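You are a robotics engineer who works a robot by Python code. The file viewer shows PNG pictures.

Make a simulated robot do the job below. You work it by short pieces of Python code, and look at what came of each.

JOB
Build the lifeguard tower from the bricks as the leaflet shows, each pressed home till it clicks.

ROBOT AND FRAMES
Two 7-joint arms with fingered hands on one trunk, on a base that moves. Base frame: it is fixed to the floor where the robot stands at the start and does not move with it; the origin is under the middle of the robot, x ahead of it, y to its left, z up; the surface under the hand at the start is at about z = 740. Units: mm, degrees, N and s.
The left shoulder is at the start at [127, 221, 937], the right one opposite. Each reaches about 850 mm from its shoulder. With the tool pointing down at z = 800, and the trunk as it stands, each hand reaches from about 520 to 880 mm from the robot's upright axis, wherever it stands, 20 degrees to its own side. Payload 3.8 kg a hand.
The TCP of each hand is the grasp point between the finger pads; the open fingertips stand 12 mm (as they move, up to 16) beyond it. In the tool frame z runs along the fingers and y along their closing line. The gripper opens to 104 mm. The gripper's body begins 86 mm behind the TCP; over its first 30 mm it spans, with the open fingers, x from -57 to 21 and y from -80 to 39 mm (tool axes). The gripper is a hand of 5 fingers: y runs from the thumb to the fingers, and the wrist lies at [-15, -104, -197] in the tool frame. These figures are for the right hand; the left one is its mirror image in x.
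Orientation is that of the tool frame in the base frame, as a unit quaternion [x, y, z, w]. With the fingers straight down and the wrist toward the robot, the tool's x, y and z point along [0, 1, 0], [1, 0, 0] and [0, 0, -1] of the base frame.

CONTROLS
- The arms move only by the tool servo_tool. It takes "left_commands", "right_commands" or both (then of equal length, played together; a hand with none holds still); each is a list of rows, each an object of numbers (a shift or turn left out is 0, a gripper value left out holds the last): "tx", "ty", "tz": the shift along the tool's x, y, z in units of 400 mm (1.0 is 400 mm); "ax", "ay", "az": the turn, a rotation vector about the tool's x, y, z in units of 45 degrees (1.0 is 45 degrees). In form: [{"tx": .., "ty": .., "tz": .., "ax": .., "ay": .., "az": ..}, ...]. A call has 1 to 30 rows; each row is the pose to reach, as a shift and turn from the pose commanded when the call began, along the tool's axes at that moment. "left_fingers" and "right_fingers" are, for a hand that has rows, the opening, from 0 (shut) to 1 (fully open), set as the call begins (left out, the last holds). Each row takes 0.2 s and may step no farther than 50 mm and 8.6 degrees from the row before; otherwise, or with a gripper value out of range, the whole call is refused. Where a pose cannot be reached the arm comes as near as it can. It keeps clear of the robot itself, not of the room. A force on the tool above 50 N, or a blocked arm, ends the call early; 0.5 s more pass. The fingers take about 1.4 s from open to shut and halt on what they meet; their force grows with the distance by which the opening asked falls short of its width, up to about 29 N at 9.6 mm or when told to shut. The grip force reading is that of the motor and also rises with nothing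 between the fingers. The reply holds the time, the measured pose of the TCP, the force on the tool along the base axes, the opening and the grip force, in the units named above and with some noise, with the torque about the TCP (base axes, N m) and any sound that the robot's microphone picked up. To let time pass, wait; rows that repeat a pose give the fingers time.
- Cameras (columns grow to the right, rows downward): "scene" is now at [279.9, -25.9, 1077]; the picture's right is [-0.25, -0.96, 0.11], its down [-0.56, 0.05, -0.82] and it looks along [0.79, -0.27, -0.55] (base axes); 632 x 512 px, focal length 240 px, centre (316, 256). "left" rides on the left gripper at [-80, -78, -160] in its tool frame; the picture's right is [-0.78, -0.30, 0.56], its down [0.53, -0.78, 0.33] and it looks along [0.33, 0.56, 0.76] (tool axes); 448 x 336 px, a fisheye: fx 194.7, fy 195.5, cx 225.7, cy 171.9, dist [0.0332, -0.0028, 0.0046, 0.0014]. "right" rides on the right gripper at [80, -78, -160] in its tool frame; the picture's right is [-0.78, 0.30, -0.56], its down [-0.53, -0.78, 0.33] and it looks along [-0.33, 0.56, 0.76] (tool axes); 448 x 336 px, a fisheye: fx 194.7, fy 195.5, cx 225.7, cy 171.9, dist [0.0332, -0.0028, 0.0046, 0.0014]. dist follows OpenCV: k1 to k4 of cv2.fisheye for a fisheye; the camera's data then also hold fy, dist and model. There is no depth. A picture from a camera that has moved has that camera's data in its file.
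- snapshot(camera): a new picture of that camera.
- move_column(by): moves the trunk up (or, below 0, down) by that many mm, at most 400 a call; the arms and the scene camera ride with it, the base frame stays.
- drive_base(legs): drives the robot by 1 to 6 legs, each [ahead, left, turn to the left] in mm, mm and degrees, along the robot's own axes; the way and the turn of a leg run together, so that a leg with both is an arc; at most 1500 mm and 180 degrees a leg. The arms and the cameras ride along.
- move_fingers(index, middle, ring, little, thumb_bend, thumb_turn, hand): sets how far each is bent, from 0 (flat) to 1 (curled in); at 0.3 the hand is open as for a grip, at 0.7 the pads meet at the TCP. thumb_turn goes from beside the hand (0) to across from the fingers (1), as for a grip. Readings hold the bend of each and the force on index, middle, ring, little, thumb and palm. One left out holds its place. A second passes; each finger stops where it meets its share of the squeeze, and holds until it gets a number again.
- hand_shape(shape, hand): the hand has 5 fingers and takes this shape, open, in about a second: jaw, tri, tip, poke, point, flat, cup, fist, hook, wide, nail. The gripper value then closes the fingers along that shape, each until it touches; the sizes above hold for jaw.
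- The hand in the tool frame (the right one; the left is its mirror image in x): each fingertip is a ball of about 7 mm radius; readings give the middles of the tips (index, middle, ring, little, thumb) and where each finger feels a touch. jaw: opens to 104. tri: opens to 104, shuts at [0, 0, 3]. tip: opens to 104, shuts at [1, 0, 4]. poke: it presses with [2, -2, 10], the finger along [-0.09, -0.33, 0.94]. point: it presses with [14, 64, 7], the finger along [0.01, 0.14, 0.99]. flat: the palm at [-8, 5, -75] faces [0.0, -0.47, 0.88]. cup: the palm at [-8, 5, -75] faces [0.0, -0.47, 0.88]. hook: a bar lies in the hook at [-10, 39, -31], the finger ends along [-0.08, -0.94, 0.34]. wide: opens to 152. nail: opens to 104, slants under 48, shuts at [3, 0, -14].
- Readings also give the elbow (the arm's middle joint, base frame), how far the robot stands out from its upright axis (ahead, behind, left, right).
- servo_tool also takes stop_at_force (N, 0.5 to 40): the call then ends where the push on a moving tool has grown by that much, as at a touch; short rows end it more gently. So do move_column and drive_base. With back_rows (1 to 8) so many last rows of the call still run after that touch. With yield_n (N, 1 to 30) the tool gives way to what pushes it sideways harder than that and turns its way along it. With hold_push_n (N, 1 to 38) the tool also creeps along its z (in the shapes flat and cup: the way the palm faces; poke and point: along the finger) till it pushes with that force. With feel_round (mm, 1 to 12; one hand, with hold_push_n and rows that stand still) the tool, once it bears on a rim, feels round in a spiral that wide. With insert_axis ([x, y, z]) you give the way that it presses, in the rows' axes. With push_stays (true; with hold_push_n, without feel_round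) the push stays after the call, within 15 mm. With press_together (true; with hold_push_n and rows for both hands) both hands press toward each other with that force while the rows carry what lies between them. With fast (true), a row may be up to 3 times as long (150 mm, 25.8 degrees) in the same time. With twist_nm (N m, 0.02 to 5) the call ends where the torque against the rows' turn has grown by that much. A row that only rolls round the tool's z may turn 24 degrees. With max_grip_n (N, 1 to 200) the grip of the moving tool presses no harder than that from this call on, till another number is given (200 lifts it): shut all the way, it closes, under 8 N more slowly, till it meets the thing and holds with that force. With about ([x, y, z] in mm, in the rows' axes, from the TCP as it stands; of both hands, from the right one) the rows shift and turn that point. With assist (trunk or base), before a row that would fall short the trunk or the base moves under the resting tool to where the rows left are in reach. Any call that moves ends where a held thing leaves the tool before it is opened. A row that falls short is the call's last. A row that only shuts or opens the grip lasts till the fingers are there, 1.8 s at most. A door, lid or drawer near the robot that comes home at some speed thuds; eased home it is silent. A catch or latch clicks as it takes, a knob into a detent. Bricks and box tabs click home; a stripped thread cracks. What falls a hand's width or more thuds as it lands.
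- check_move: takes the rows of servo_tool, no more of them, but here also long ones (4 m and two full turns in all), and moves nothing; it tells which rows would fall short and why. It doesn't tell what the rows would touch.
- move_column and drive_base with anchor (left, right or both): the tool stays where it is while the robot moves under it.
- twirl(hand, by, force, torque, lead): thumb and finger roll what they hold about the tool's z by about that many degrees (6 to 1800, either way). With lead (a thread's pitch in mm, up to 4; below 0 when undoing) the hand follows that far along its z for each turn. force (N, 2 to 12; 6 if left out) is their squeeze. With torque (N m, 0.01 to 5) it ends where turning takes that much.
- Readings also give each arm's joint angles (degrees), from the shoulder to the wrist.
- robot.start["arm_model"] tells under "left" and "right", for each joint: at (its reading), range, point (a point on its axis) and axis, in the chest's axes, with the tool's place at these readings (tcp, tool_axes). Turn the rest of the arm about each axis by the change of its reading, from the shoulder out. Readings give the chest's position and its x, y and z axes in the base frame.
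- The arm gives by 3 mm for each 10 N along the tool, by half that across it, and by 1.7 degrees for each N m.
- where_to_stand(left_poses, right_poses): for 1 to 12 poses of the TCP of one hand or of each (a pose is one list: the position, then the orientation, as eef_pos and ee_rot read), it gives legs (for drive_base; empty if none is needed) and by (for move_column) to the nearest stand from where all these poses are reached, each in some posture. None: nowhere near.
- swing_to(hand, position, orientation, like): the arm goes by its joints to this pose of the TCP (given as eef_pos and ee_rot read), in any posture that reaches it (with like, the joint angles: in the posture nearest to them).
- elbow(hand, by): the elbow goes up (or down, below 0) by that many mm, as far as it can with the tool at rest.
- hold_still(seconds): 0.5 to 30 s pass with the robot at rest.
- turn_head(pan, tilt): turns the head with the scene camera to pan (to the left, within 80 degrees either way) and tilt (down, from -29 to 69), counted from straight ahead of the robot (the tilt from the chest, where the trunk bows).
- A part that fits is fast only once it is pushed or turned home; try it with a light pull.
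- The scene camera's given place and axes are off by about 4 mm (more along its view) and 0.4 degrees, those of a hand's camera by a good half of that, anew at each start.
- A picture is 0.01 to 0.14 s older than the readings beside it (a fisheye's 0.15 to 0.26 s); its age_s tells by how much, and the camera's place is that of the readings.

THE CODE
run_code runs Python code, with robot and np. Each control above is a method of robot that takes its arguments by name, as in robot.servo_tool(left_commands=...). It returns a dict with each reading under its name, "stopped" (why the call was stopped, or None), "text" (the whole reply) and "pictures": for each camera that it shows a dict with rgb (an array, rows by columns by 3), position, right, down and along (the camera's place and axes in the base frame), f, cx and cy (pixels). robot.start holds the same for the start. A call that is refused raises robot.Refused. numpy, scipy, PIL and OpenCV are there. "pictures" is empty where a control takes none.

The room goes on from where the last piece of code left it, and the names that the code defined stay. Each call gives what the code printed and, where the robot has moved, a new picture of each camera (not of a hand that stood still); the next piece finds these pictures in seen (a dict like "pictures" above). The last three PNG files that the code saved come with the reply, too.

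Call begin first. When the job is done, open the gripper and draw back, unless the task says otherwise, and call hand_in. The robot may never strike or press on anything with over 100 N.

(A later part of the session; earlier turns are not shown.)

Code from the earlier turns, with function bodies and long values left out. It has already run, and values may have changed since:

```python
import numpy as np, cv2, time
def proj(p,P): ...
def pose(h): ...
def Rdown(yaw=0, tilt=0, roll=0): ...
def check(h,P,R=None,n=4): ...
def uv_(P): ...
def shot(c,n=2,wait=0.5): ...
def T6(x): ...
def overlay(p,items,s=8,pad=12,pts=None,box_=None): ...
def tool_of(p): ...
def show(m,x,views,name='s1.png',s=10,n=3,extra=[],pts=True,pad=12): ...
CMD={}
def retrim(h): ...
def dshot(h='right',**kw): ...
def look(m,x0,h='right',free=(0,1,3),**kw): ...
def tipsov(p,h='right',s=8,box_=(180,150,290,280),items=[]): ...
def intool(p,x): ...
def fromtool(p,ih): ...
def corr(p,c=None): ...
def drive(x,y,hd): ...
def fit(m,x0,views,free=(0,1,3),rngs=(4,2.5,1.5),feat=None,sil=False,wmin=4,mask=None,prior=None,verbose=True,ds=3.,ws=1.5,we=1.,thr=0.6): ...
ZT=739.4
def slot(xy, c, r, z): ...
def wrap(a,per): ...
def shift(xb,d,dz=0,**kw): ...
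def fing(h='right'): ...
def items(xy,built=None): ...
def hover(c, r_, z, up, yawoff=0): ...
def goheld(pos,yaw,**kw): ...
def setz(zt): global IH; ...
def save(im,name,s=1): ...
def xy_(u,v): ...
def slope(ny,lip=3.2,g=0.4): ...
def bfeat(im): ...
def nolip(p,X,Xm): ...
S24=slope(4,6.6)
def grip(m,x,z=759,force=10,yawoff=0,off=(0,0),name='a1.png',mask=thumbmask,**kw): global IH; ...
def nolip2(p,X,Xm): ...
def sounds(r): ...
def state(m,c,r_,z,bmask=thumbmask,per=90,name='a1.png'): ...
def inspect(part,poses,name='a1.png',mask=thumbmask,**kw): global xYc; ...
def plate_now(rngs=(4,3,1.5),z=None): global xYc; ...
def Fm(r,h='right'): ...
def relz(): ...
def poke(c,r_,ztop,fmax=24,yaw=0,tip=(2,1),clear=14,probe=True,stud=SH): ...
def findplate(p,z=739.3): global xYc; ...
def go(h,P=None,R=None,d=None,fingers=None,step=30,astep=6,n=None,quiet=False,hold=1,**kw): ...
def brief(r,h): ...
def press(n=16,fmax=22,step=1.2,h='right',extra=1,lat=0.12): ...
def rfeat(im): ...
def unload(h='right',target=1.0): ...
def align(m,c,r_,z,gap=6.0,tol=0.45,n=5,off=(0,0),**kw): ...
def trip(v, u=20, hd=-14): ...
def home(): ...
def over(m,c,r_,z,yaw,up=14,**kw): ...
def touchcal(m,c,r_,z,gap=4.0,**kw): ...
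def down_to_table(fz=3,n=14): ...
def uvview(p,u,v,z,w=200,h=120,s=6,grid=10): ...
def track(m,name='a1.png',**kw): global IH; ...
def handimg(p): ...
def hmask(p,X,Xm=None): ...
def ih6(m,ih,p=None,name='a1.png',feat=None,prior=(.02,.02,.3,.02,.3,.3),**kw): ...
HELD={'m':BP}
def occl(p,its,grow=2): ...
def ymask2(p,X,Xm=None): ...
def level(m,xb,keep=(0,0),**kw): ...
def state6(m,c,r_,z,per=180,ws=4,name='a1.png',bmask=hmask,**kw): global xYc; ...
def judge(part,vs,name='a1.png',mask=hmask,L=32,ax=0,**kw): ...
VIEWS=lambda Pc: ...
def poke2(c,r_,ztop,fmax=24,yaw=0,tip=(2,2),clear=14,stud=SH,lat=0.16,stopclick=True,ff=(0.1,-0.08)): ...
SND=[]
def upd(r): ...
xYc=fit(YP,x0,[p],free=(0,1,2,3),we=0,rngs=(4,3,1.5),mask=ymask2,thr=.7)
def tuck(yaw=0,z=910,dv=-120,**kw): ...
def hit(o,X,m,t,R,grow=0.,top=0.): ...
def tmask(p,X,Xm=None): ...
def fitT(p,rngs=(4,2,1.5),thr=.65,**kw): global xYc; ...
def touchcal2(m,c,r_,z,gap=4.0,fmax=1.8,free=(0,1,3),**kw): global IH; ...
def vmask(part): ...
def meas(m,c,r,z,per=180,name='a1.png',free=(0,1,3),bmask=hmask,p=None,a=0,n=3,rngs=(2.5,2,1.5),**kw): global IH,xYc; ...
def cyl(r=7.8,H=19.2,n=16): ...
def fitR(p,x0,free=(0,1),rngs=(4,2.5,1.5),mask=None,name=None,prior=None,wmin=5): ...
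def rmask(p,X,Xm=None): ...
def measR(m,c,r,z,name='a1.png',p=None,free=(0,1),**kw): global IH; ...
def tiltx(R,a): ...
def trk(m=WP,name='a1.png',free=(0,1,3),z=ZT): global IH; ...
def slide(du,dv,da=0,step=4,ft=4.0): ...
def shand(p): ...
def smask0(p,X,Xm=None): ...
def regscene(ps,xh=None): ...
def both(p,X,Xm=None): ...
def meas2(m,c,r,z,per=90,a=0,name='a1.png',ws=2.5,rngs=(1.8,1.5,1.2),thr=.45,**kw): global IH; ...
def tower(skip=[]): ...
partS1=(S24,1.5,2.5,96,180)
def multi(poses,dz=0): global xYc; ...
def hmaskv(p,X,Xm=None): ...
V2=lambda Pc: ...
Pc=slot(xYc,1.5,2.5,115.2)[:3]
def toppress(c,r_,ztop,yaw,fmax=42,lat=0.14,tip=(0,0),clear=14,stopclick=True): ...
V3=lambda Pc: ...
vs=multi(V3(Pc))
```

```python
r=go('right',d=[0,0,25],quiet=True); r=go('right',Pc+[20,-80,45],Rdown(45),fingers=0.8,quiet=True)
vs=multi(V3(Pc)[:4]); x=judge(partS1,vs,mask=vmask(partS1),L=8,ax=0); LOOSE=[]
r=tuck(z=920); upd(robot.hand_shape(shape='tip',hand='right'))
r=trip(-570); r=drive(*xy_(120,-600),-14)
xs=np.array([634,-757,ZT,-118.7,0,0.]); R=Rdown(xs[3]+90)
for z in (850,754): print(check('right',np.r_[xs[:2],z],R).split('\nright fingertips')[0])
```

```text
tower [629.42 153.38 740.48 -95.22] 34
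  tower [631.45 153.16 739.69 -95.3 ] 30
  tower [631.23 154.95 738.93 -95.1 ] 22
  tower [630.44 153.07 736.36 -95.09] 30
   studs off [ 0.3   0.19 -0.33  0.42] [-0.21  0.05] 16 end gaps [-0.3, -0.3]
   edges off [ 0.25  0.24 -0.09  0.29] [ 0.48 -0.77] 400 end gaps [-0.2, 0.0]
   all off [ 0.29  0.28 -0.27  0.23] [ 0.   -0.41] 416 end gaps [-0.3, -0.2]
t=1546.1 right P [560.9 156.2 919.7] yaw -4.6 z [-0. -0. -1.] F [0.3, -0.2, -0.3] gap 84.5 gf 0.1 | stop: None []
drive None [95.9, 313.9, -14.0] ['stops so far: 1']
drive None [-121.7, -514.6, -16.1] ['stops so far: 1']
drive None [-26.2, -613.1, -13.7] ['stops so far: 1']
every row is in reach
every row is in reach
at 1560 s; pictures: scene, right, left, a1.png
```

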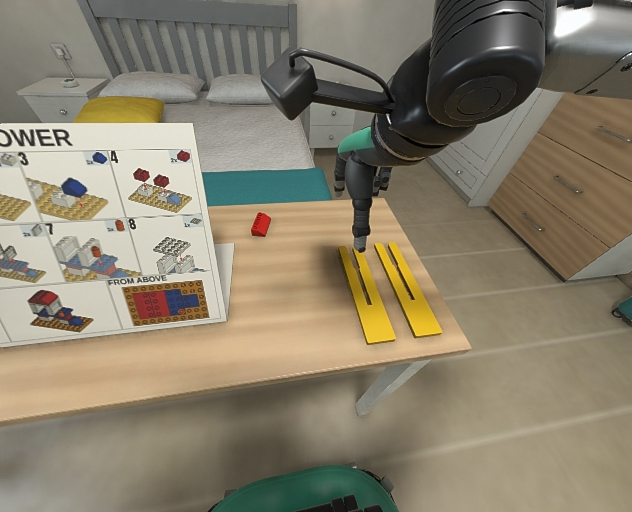

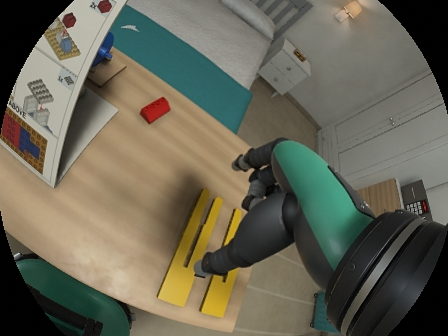

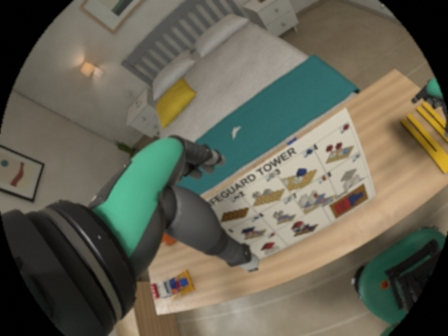

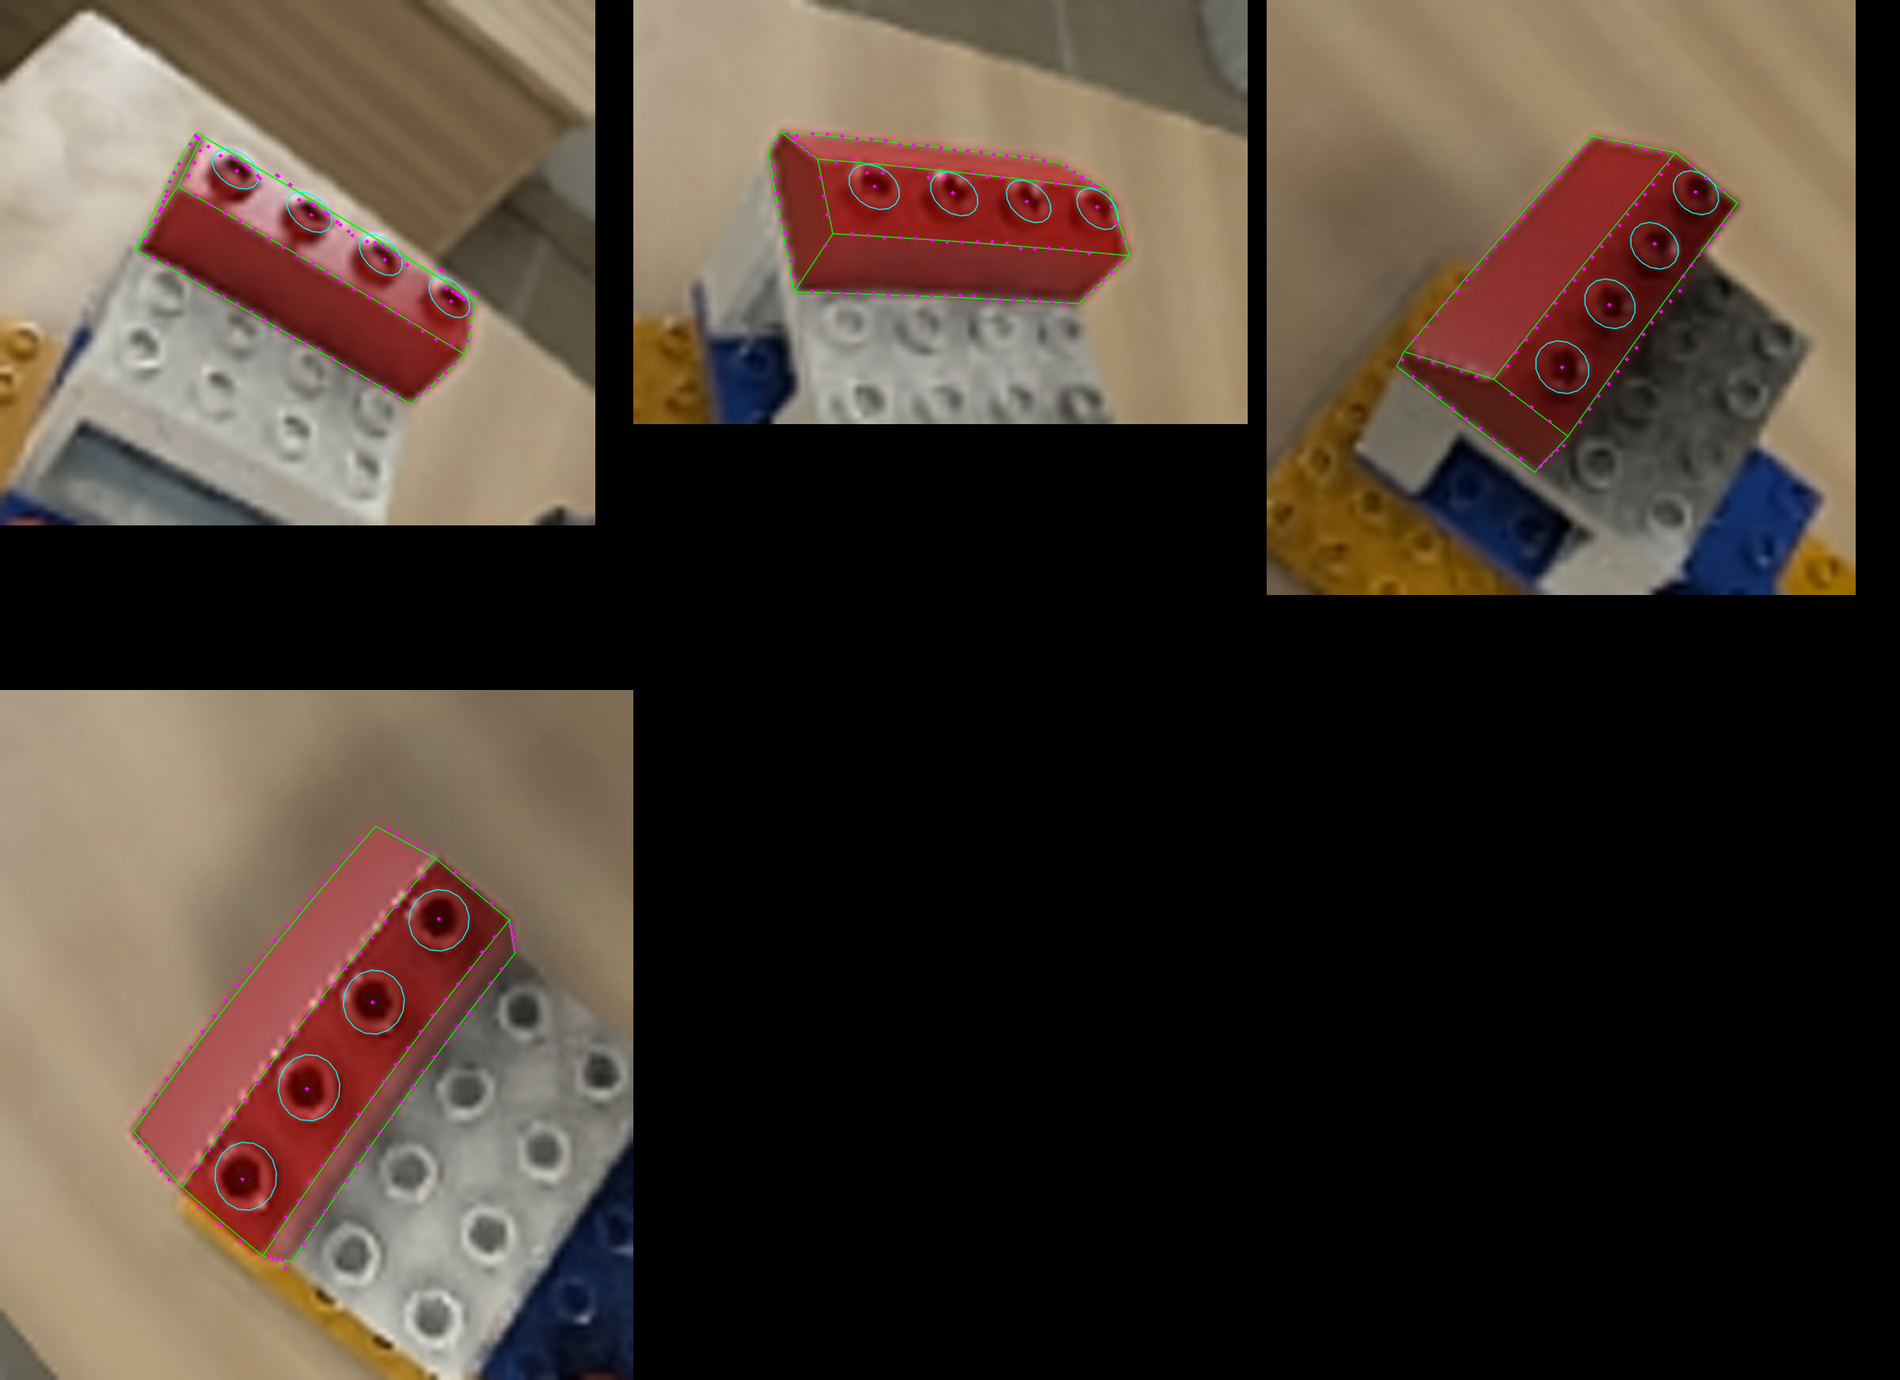

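```python
R=Rdown(xs[3]+180)
for P in (np.r_[xs[:2],850],np.r_[xs[:2],754],np.r_[xs[:2]-130*R[:2,1],754]): print(check('right',P,R).split('\nright fingertips')[0])
upd(robot.hand_shape(shape='tri',hand='right'))
r=go('right',np.r_[xy_(640,-740),890],Rdown(40),fingers=0.5,quiet=True)
r=go('right',np.r_[xs[:2]-50*R[:2,1],840],R,step=20); r=go('right',np.r_[xs[:2]-25*R[:2,1],805],R,step=10); print(retrim('right'))
pa=dshot(n=4); xs=fit(S24,xs,[pa],feat=rfeat,sil=True,ws=0,rngs=(5,3,1.5),mask=hmask); xs=fit(S24,xs,[pa],rngs=(1.5,1.2),mask=hmask,thr=.45); print(uv_(xs)); fing()
show(S24,xs,[pa],'a1.png',s=7,pad=35,n=1); save(uvview(pa,790,-560,ZT,w=300,h=240,s=4),'a2.png')
```

```text
every row is in reach
every row is in reach
every row is in reach
t=1569.0 right P [ 611.  -799.4  839.1] yaw 61.2 z [ 0. -0. -1.] F [-0.6, 0.5, 0.3] gap 51.2 gf 0.1 | stop: None []
t=1570.3 right P [ 622.6 -778.8  805. ] yaw 61.2 z [ 0. -0. -1.] F [0.0, -0.9, 0.0] gap 51.2 gf 0.0 | stop: None []
[ 0.37  0.63 -0.4 ]
fit [ 636.98 -755.81  739.4  -117.52    0.      0.  ] edges 61 studs 0 med 0.43
fit [ 636.46 -755.36  739.4  -118.77    0.      0.  ] edges 87 studs 3 med 0.19
[ 800.29 -578.95]
gap 51.2 gf 0.0 tips [[7.5, 32.9, 4.5], [-8.7, 32.9, 4.2], [-0.1, -34.3, 3.4]] ff [0.0, 0.0, 0.0, 0.0, 0.0, 0.0] touch None
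at 1571 s; pictures: scene, right, a1.png, a2.png
```

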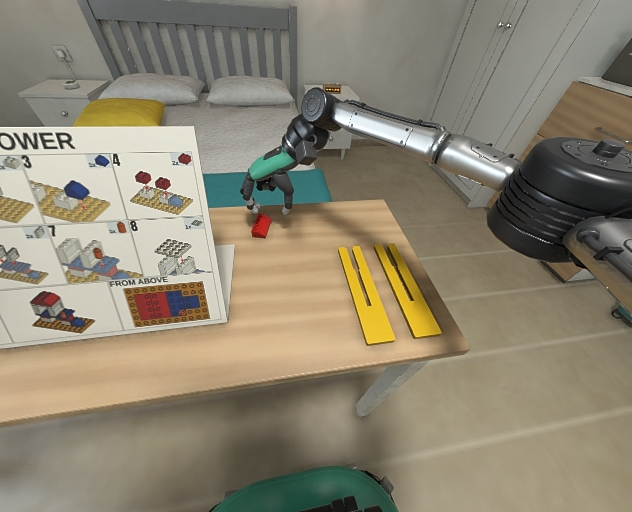

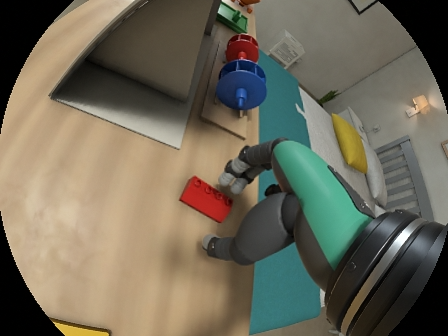

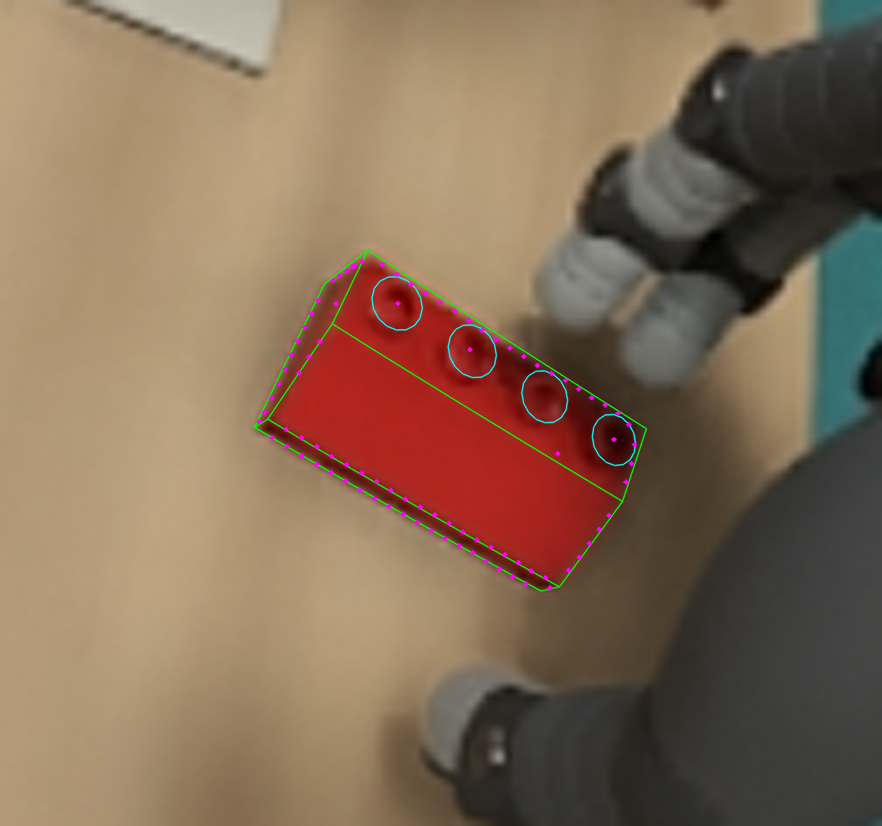

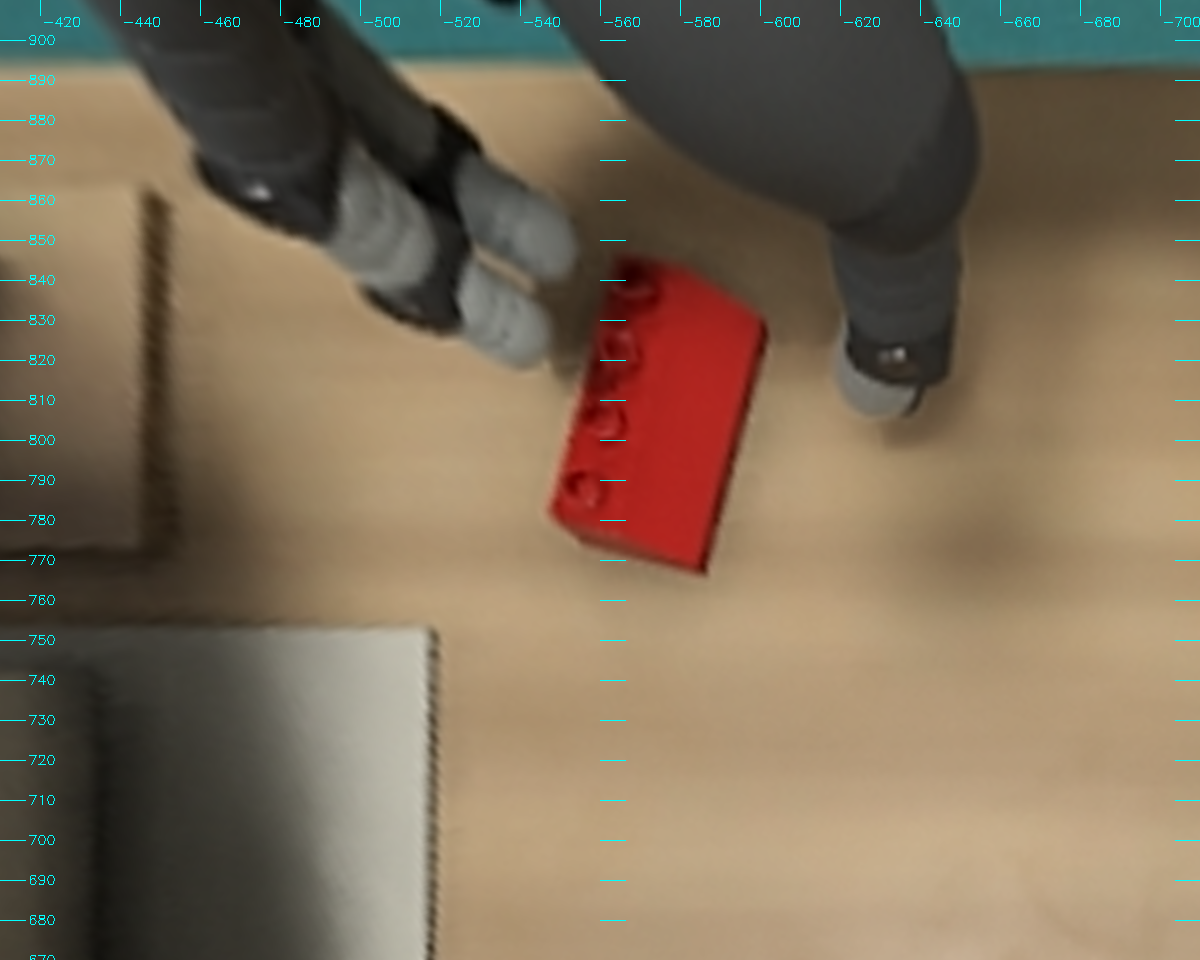

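```python
R=Rdown(xs[3]+180); ty=R[:2,1]; P=xs[:2]-4*ty+R[:2,0]*0.6
r=go('right',np.r_[P,785],R,step=8,quiet=True); r=go('right',np.r_[P,755.5],R,step=5,stop_at_force=3)
r=go('right',d=np.r_[-30*ty,0],step=3,quiet=True); print(Fm(r))
pb=shot('right',n=2); x0=xs.copy(); x0[:2]-=24.5*ty; x=fit(S24,x0,[pb],feat=rfeat,sil=True,ws=0,rngs=(4,2,1.5),mask=rmask); print(intool(pb,x)[0]); IH=intool(pb,x)
r=go('right',d=np.r_[-100*ty,0],step=5,quiet=True); print(Fm(r))
r=go('right',d=np.r_[4*ty,0],step=3,quiet=True); r=go('right',d=[0,0,45],step=10,quiet=True)
pb=dshot(n=3); x0=x.copy(); x0[:2]-=100*ty; xs=fit(S24,x0,[pb],feat=rfeat,sil=True,ws=0,rngs=(6,4,2,1.5),mask=hmask); print(uv_(xs)); show(S24,xs,[pb],'a1.png',s=7,pad=35,n=1)
```

```text
t=1573.5 right P [ 633.1 -760.2  756.6] yaw 61.0 z [ 0. -0. -1.] F [0.2, -0.2, -1.2] gap 51.2 gf 0.1 | stop: None []
[ 0.1  1.1 -0.3]
fit [ 625.25 -777.41  739.4  -119.41    0.      0.  ] edges 52 studs 0 med 0.24
[-1.52 11.02 15.54]
[-1.  -0.7 -0.1]
fit [ 576.96 -864.27  739.4  -119.28    0.      0.  ] edges 56 studs 0 med 0.15
[ 768.91 -699.02]
at 1584 s; pictures: scene, right, a1.png
```

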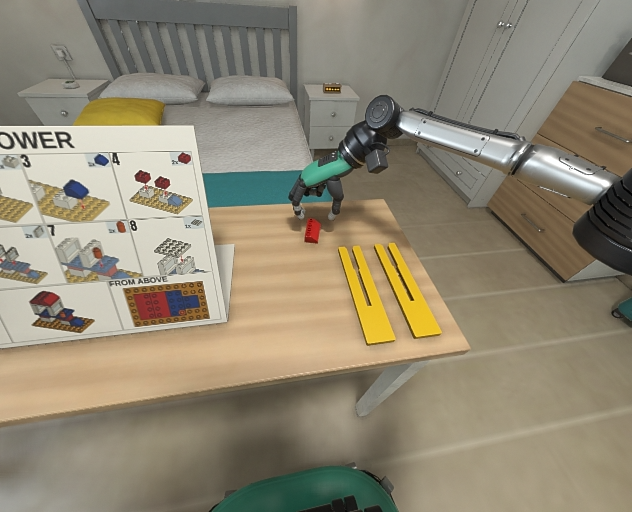

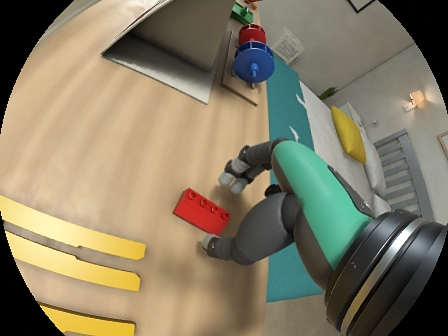

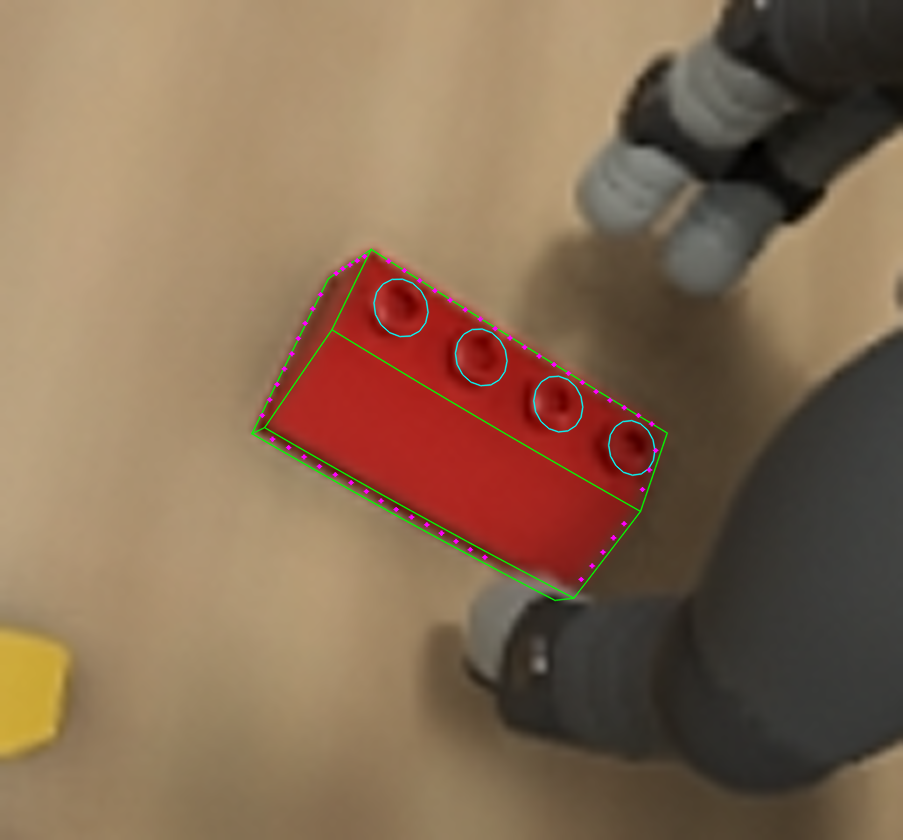

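```python
r=go('right',d=[0,0,35],quiet=True); upd(robot.hand_shape(shape='tip',hand='right'))
R=Rdown(xs[3]+90); PG=np.r_[xs[:2],0]+R@[2,0,0]; print(check('right',np.r_[PG[:2],835],R).split('\n')[0])
r=go('right',np.r_[PG[:2],835],R,fingers=0.76,astep=5); r=go('right',np.r_[PG[:2],810],R,step=10,quiet=True); r=go('right',np.r_[PG[:2],785],R,step=8,quiet=True); print(retrim('right'))
pb,xs=look(S24,xs,mask=hmask,thr=.45,rngs=(3,2,1.5,1.2)); print(pb['dn'])
R=Rdown(xs[3]+90); PG=np.r_[xs[:2],0]+R@[2,0,0]
r=go('right',np.r_[PG[:2],763],R,step=5,stop_at_force=3)
x2=grip(S24,xs,z=ZT+15.5,force=9,yawoff=90,off=(-2,0),mask=rmask)
r=go('right',d=[0,0,12],step=4,quiet=True); fing(); r=go('right',d=[0,0,60],step=12,quiet=True)
r=go('right',np.r_[xy_(680,-720),900],step=20,quiet=True); r=tuck(z=920,step=25,astep=5); fing()
HELD['m']=S24
pw=shot('right',n=4); x=fit(S24,fromtool(pw,IH),[pw],free=(0,1,3,4,5),mask=rmask,thr=.45,rngs=(1.5,1.2),ws=1); print(intool(pw,x)[0]); show(S24,x,[pw],'a2.png',s=9,pad=20,n=1)
```

```text
every row is in reach
t=1590.3 right P [ 577.9 -863.9  834.7] yaw -29.2 z [ 0.    0.01 -1.  ] F [0.0, -0.1, -1.2] gap 78.4 gf 0.0 | stop: None []
[-0.66 -0.71  0.21]
fit [ 578.48 -865.8   739.4  -119.04    0.      0.  ] edges 111 studs 4 med 0.10
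[ 1.18 -0.63  0.23]
t=1594.4 right P [ 579.6 -863.1  761.3] yaw -29.1 z [-0.  0. -1.] F [-1.0, -0.3, 0.0] gap 78.4 gf 0.2 | stop: None []
F [1.1, -0.6, -0.4] [0.0, 0.0, 0.0, 0.0, 0.0, 0.1]
fit [ 578.33 -866.31  739.4  -119.34    0.      0.  ] edges 101 studs 2 med 0.11
gap 58.1 gf 8.7 tips [[0.1, 35.4, 3.7], [-9.0, -4.1, -56.9], [-0.7, -37.8, 2.7]] ff [8.6, 0.0, 0.0, 0.0, 8.7, 0.0] touch [[0.1, 30.6, 4.0], None, None, None, [0.1, -33.0, 3.4]]
fit [ 578.49 -866.31  739.4  -118.97    0.      0.  ] edges 96 studs 3 med 0.09
in hand [-2.48  0.3  15.49] dn [ 1.39 -1.43  1.01] [ 1.31 -1.52  0.89]
fit [ 578.25 -866.05  739.81 -119.18   -0.5    -0.25] edges 95 studs 3 med 0.08
free [-2.36 -0.03 15.09]
gap 58.2 gf 8.6 tips [[0.1, 35.4, 3.7], [-8.5, -3.5, -57.5], [-0.7, -37.8, 2.7]] ff [8.7, 0.0, 0.1, 0.0, 8.8, 0.0] touch [[0.0, 30.8, 3.8], None, None, None, [-0.3, -32.7, 3.5]]
t=1605.4 right P [ 416.6 -844.8  919.9] yaw -13.6 z [ 0.  0. -1.] F [0.2, 0.6, -0.5] gap 58.2 gf 9.1 | stop: None []
gap 58.2 gf 9.1 tips [[0.1, 35.4, 3.7], [-8.5, -3.5, -57.5], [-0.7, -37.8, 2.7]] ff [8.7, 0.0, 0.0, 0.0, 8.6, 0.0] touch [[-0.1, 30.9, 4.3], None, None, None, [-0.1, -33.4, 3.0]]
fit [ 415.94 -847.29  905.86 -103.65   -0.01    0.41] edges 95 studs 1 med 0.07
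[-2.32  0.17 15.49]
at 1606 s; pictures: scene, right, a1.png, a2.png
```

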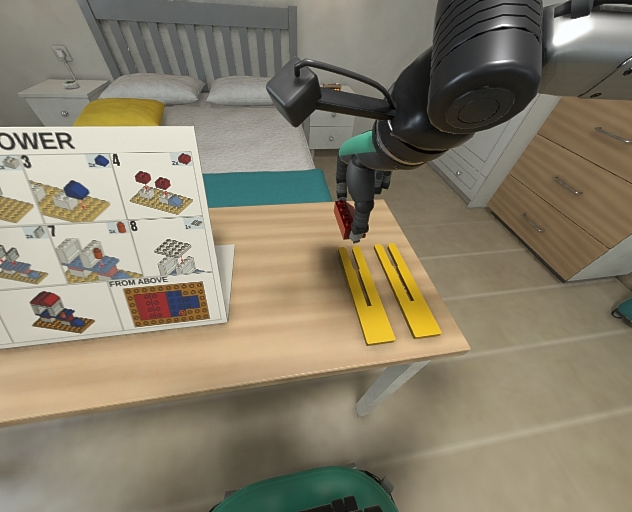

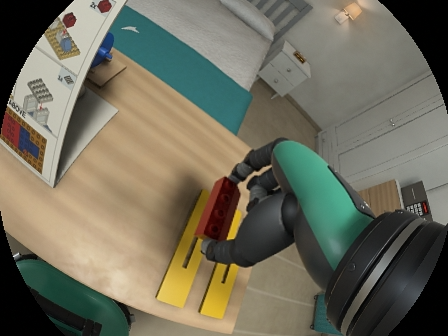

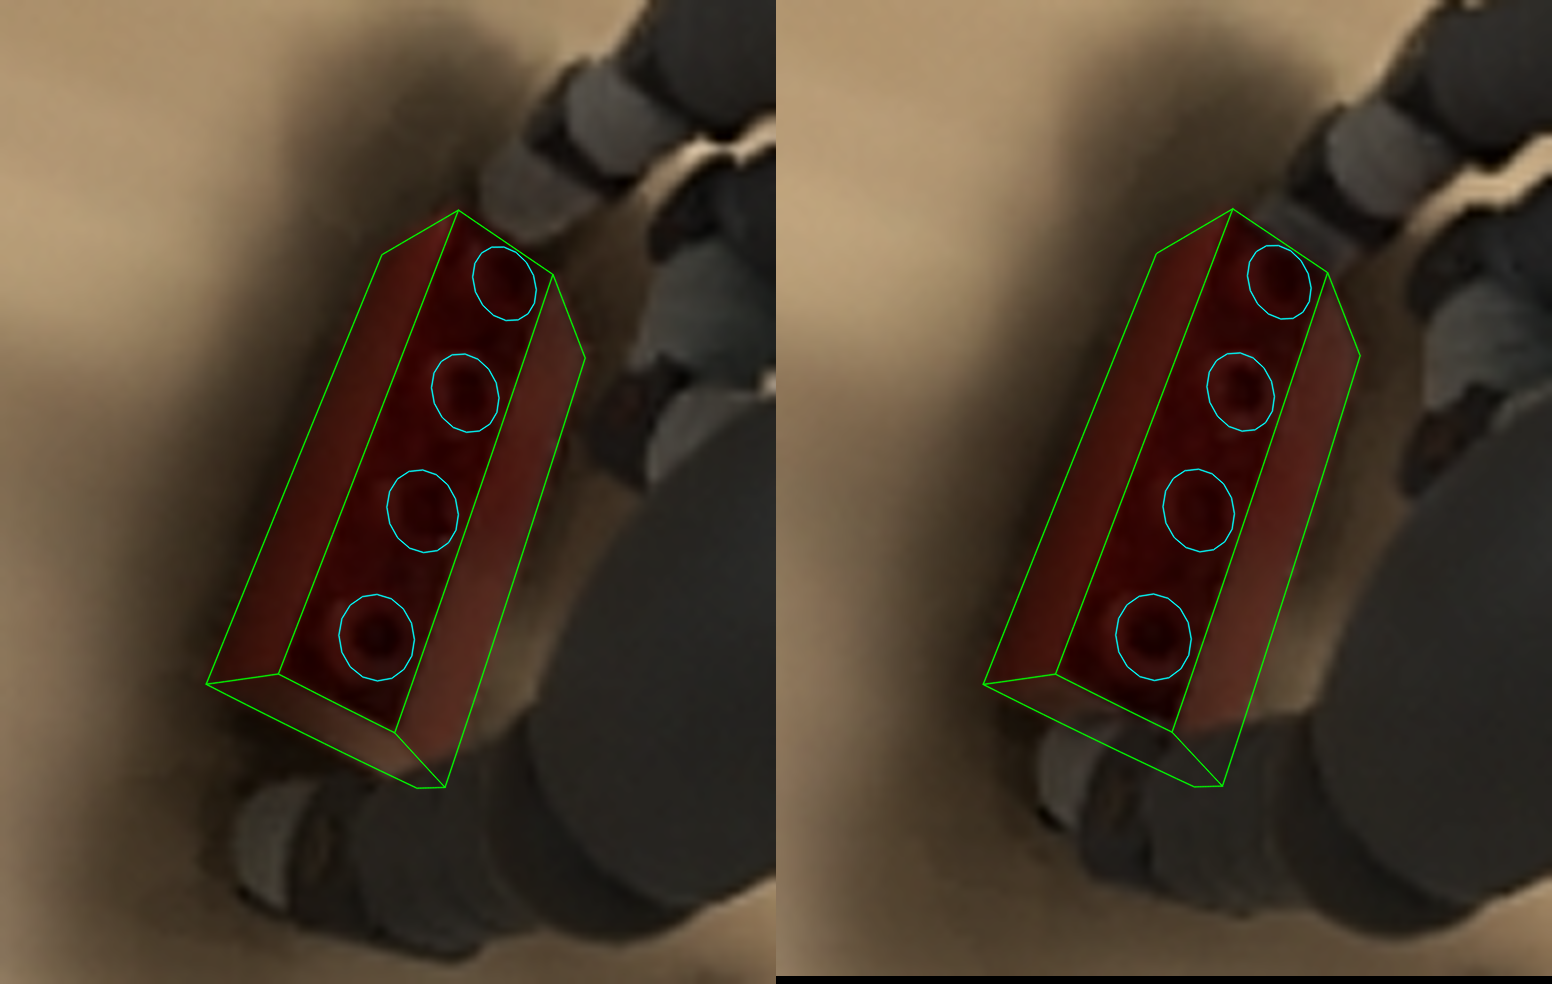

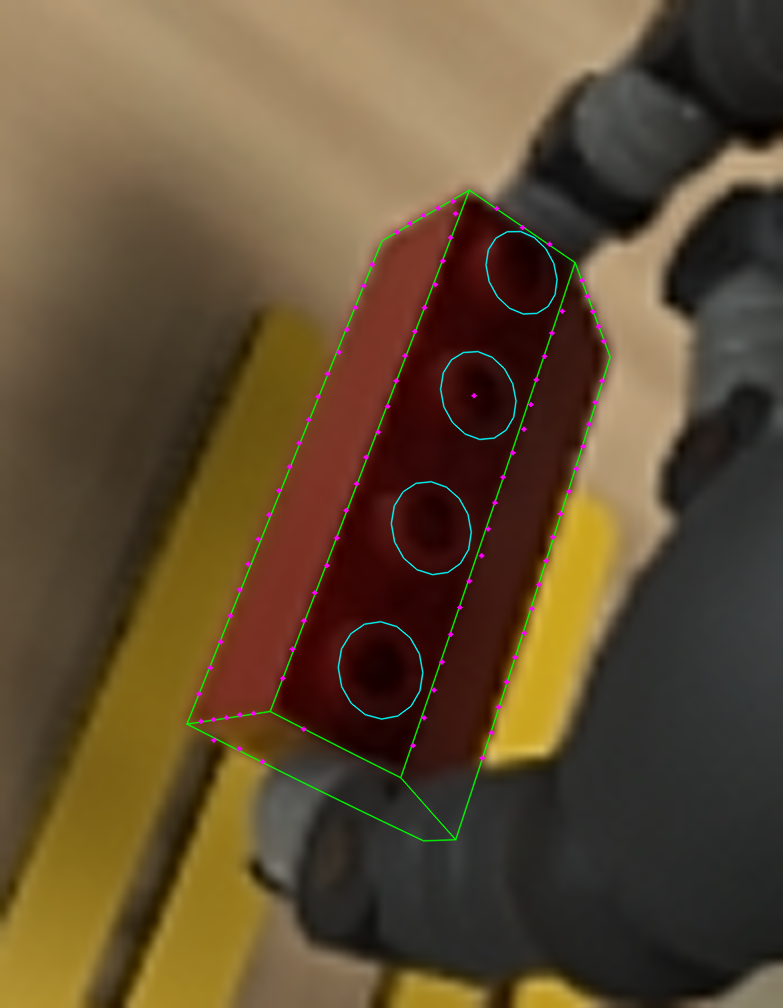

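```python
x=fit(S24,fromtool(pw,IH),[pw],mask=rmask,thr=.45,rngs=(1.5,1.2),ws=0); IH=intool(pw,x); setz(14.3); print(IH[0])
r=home(); fing()
def omask(p,X,Xm=None):
    o=np.array(p['position']); ok=rmask(p,X)
    for m,t,R in items(xYc)[-1:]: ok&=~hit(o,X,m,t,R,grow=0.5,top=3)
    return ok
tg=slot(xYc,3.5,2.5,96); print(tg)
r=goheld([tg[0],tg[1]-5,ZT+96+65],tg[3],step=20,astep=5); r=goheld([tg[0],tg[1]-5,ZT+96+35],tg[3],step=10,quiet=True); print(retrim('right'))
p=shot('right'); print(fitT(p,rngs=(5,3,2)))
KS=dict(per=360,a=0,bmask=omask,rngs=(1.6,1.4,1.2))
p,xb,d=meas(S24,3.5,2.5,96,**KS)
```

```text
fit [ 416.03 -847.42  905.86 -103.43    0.46   -0.02] edges 94 studs 0 med 0.10
[-1.8  -0.28 14.3 ]
drive None [-134.2, -582.6, -14.0] ['stops so far: 1']
hand u [ 500.18 -717.94] 919.9448917835063
drive None [102.2, 309.1, -15.0] ['stops so far: 1']
drive None [82.0, 312.5, -5.1] ['stops so far: 1']
gap 58.1 gf 9.0 tips [[0.1, 35.4, 3.7], [-8.5, -3.5, -57.5], [-0.7, -37.8, 2.7]] ff [8.8, 0.0, 0.0, 0.0, 8.8, 0.1] touch [[0.4, 29.9, 3.9], None, None, None, [-0.3, -33.2, 3.3]]
[630.87 169.31 836.48 -95.22]
t=1616.1 right P [633.5 166.2 913.8] yaw -5.1 z [-0.  0. -1.] F [0.4, -0.2, -0.6] gap 58.1 gf 9.0 | stop: None []
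[ 0.8  -0.02  0.32]
9
  tower [631.84 154.79 741.26 -94.68] 7 gap 34.5 studs 4 [2.31 6.2  0.3 ] | edges 92 [ 2.73  6.81 -0.19] | both 97 [2.36 6.74 0.07] tilt [0.18 0.08] ih [-2.   -0.29 14.3 ]
at 1618 s; pictures: scene, right, left, a1.png
```

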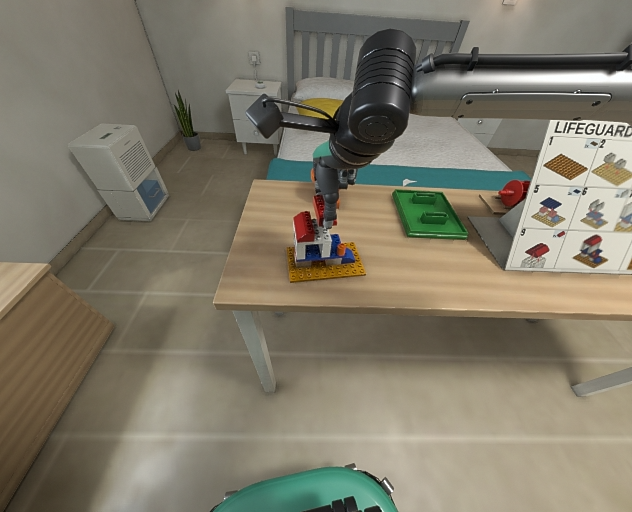

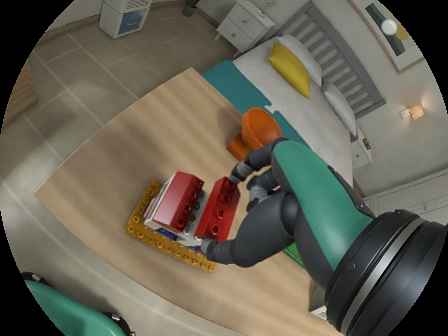

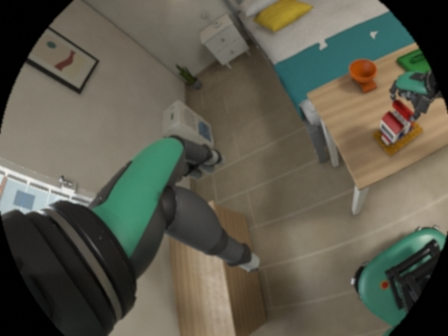

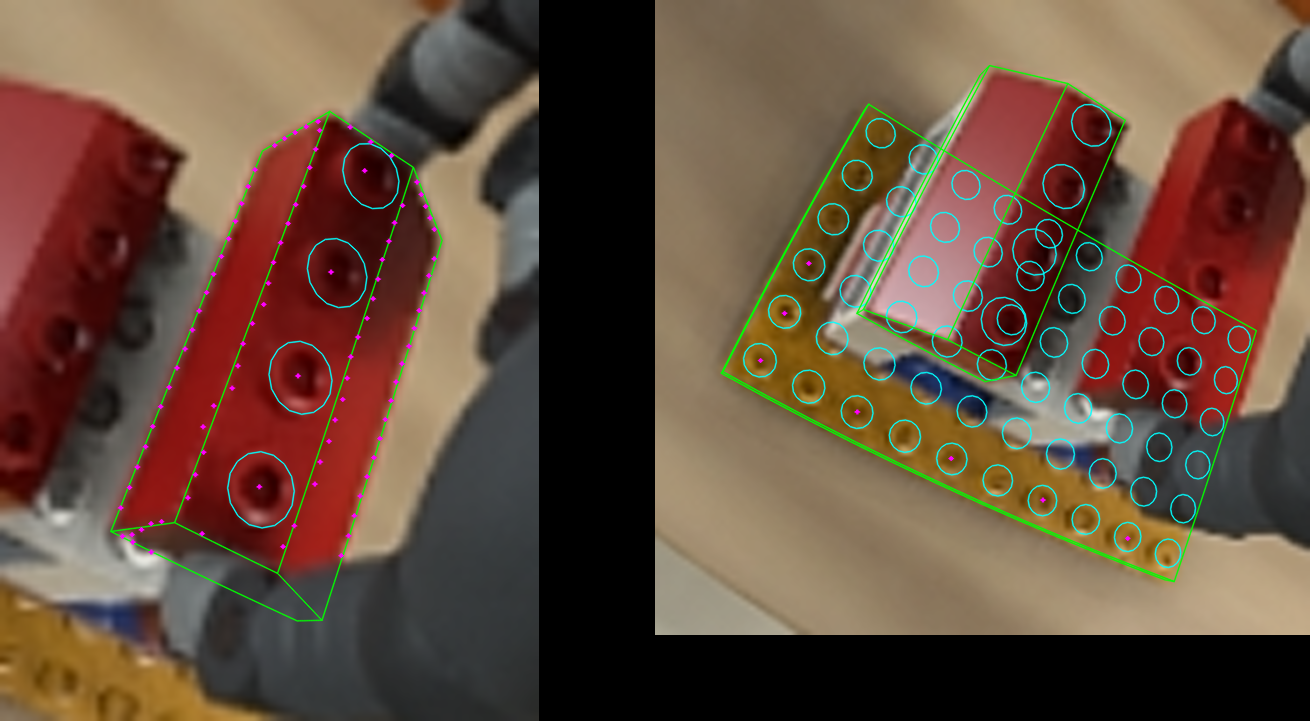

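```python
def meas3(m,c,r,z,name='a1.png',p=None,free=(0,1,3),**kw):
    global IH
    p=shot('right',n=4) if p is None else p; ns=fitT(p,thr=.5); x0=fromtool(p,IH)
    def nmask(q,X,Xm=None): return hmask(q,X)&~hit(np.array(q['position']),X,m,*T6(x0),grow=1.5,top=3)&(np.linalg.norm(proj(q,X)-proj(q,x0[None,:3]+[0,0,19])[0],axis=1)>0)
    xn=fit(S24,slot(xYc,1.5,2.5,96)+[0,0,0,180],[p],mask=nmask,rngs=(2,1.5,1.2),thr=.45,verbose=False,ws=2); pn=fit.D[0][2]
    yaw=0.5*(xYc[3]+wrap(xn[3]-180-xYc[3],360)*0+xYc[3])+0.3*wrap(xn[3]-180-xYc[3],360)
    tg=np.r_[xn[:3]+32*np.array([np.cos(np.radians(yaw)),np.sin(np.radians(yaw)),0]),yaw]; t0=slot(xYc,c,r,z); o=[]
    def hm(q,X,Xm=None): return rmask(q,X)&~hit(np.array(q['position']),X,S24,*T6(xn),grow=1.5,top=3)
    for lab,k in (('studs',dict(we=0,free=(0,1))),('edges',dict(ws=0,free=free)),('both',dict(ws=2,free=free))):
        xb=fit(m,x0,[p],mask=hm,rngs=(1.6,1.4,1.2),verbose=False,thr=.45,**k); o.append('%s %d %s'%(lab,len(fit.D[0][2]),np.r_[tg[:2]-xb[:2],wrap(tg[3]-xb[3],360)]))
    IH=intool(p,xb); print('  tower',xYc[:4],ns,'nb',(tg-t0)[:2],'%.1f'%wrap(xn[3]-180-xYc[3],360),'gap %.1f'%(xb[2]-tg[2]),' | '.join(o),'ih',IH[0])
    save(overlay(p,[(S24,*T6(xn)),(m,*T6(xb))],s=8,pad=18,pts=np.vstack([pn,fit.D[0][2]])),name)
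    return p,xb,np.r_[tg[:3]-xb[:3],wrap(tg[3]-xb[3],360)]
p,xb,d=meas3(S24,3.5,2.5,96)
shift(xb,d+[0,-3.5,0,0],dz=0,quiet=True,step=8); r=go('right',d=[0,0,d[2]+12],step=4,stop_at_force=2)
_m=meas; meas=meas3
try: touchcal2(S24,3.5,2.5,96)
finally: meas=_m
fing()
```

```text
tower [631.52 154.38 740.74 -94.94] 19 nb [ 0.   -0.62] -0.5 gap 35.0 studs 4 [ 2.1   4.72 -0.33] | edges 91 [2.54 5.54 0.03] | both 92 [2.25 5.42 0.44] ih [-1.73 -0.45 14.3 ]
t=1621.3 right P [632.8 167.9 864.7] yaw -5.1 z [ 0.  0. -1.] F [0.2, -0.1, 0.0] gap 59.1 gf 9.1 | stop: None []
  tower [630.61 154.11 741.05 -94.84] 19 nb [ 0.05 -0.55] -0.5 gap 11.9 studs 4 [1.76 2.61 0.53] | edges 64 [1.72 2.92 0.62] | both 66 [1.73 2.83 0.55] ih [-1.83 -1.04 14.3 ]
  z 855.9 meas 856.6 F [ 0.37 -0.19 -0.33] M [0.0, 0.02, 0.0] gap 58.4 []
  z 855.1 meas 856.2 F [0.72 0.11 0.04] M [0.01, 0.0, -0.01] gap 58.4 []
  z 854.3 meas 856.4 F [ 0.04 -0.31 -0.04] M [-0.02, 0.01, 0.01] gap 58.6 []
  z 853.5 meas 853.8 F [ 0.29 -0.31 -0.37] M [0.0, -0.01, -0.01] gap 58.6 []
  z 852.7 meas 853.5 F [0.16 0.36 0.85] M [0.01, 0.01, 0.03] gap 59.0 []
  z 851.9 meas 852.9 F [ 0.51 -0.34  3.03] M [0.02, 0.08, 0.04] gap 58.4 []
  tower [632.56 154.34 740.39 -94.86] 19 nb [ 0.37 -0.78] -0.3 gap 3.0 studs 4 [0.86 2.76 0.55] | edges 64 [1.   2.83 0.23] | both 67 [ 0.81  2.77 -0.07] ih [-2.26 -0.12 14.3 ]
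  tower [632.56 154.34 740.39 -94.86] 19 nb [ 0.37 -0.78] -0.3 gap 4.0 studs 4 [ 1.11  2.1  -0.07] | edges 64 [1.34 2.29 0.2 ] | both 66 [ 1.12  2.21 -0.19] ih [-1.72 -0.49 13.3 ]
gap 58.4 gf 8.8 tips [[0.4, 34.7, 2.7], [-8.5, -3.5, -57.5], [0.2, -37.7, 2.7]] ff [8.8, 0.0, 0.0, 0.0, 8.9, 0.0] touch [[0.2, 31.3, 4.1], None, None, None, [-0.4, -32.7, 3.8]]
at 1628 s; pictures: scene, right, a1.png
```

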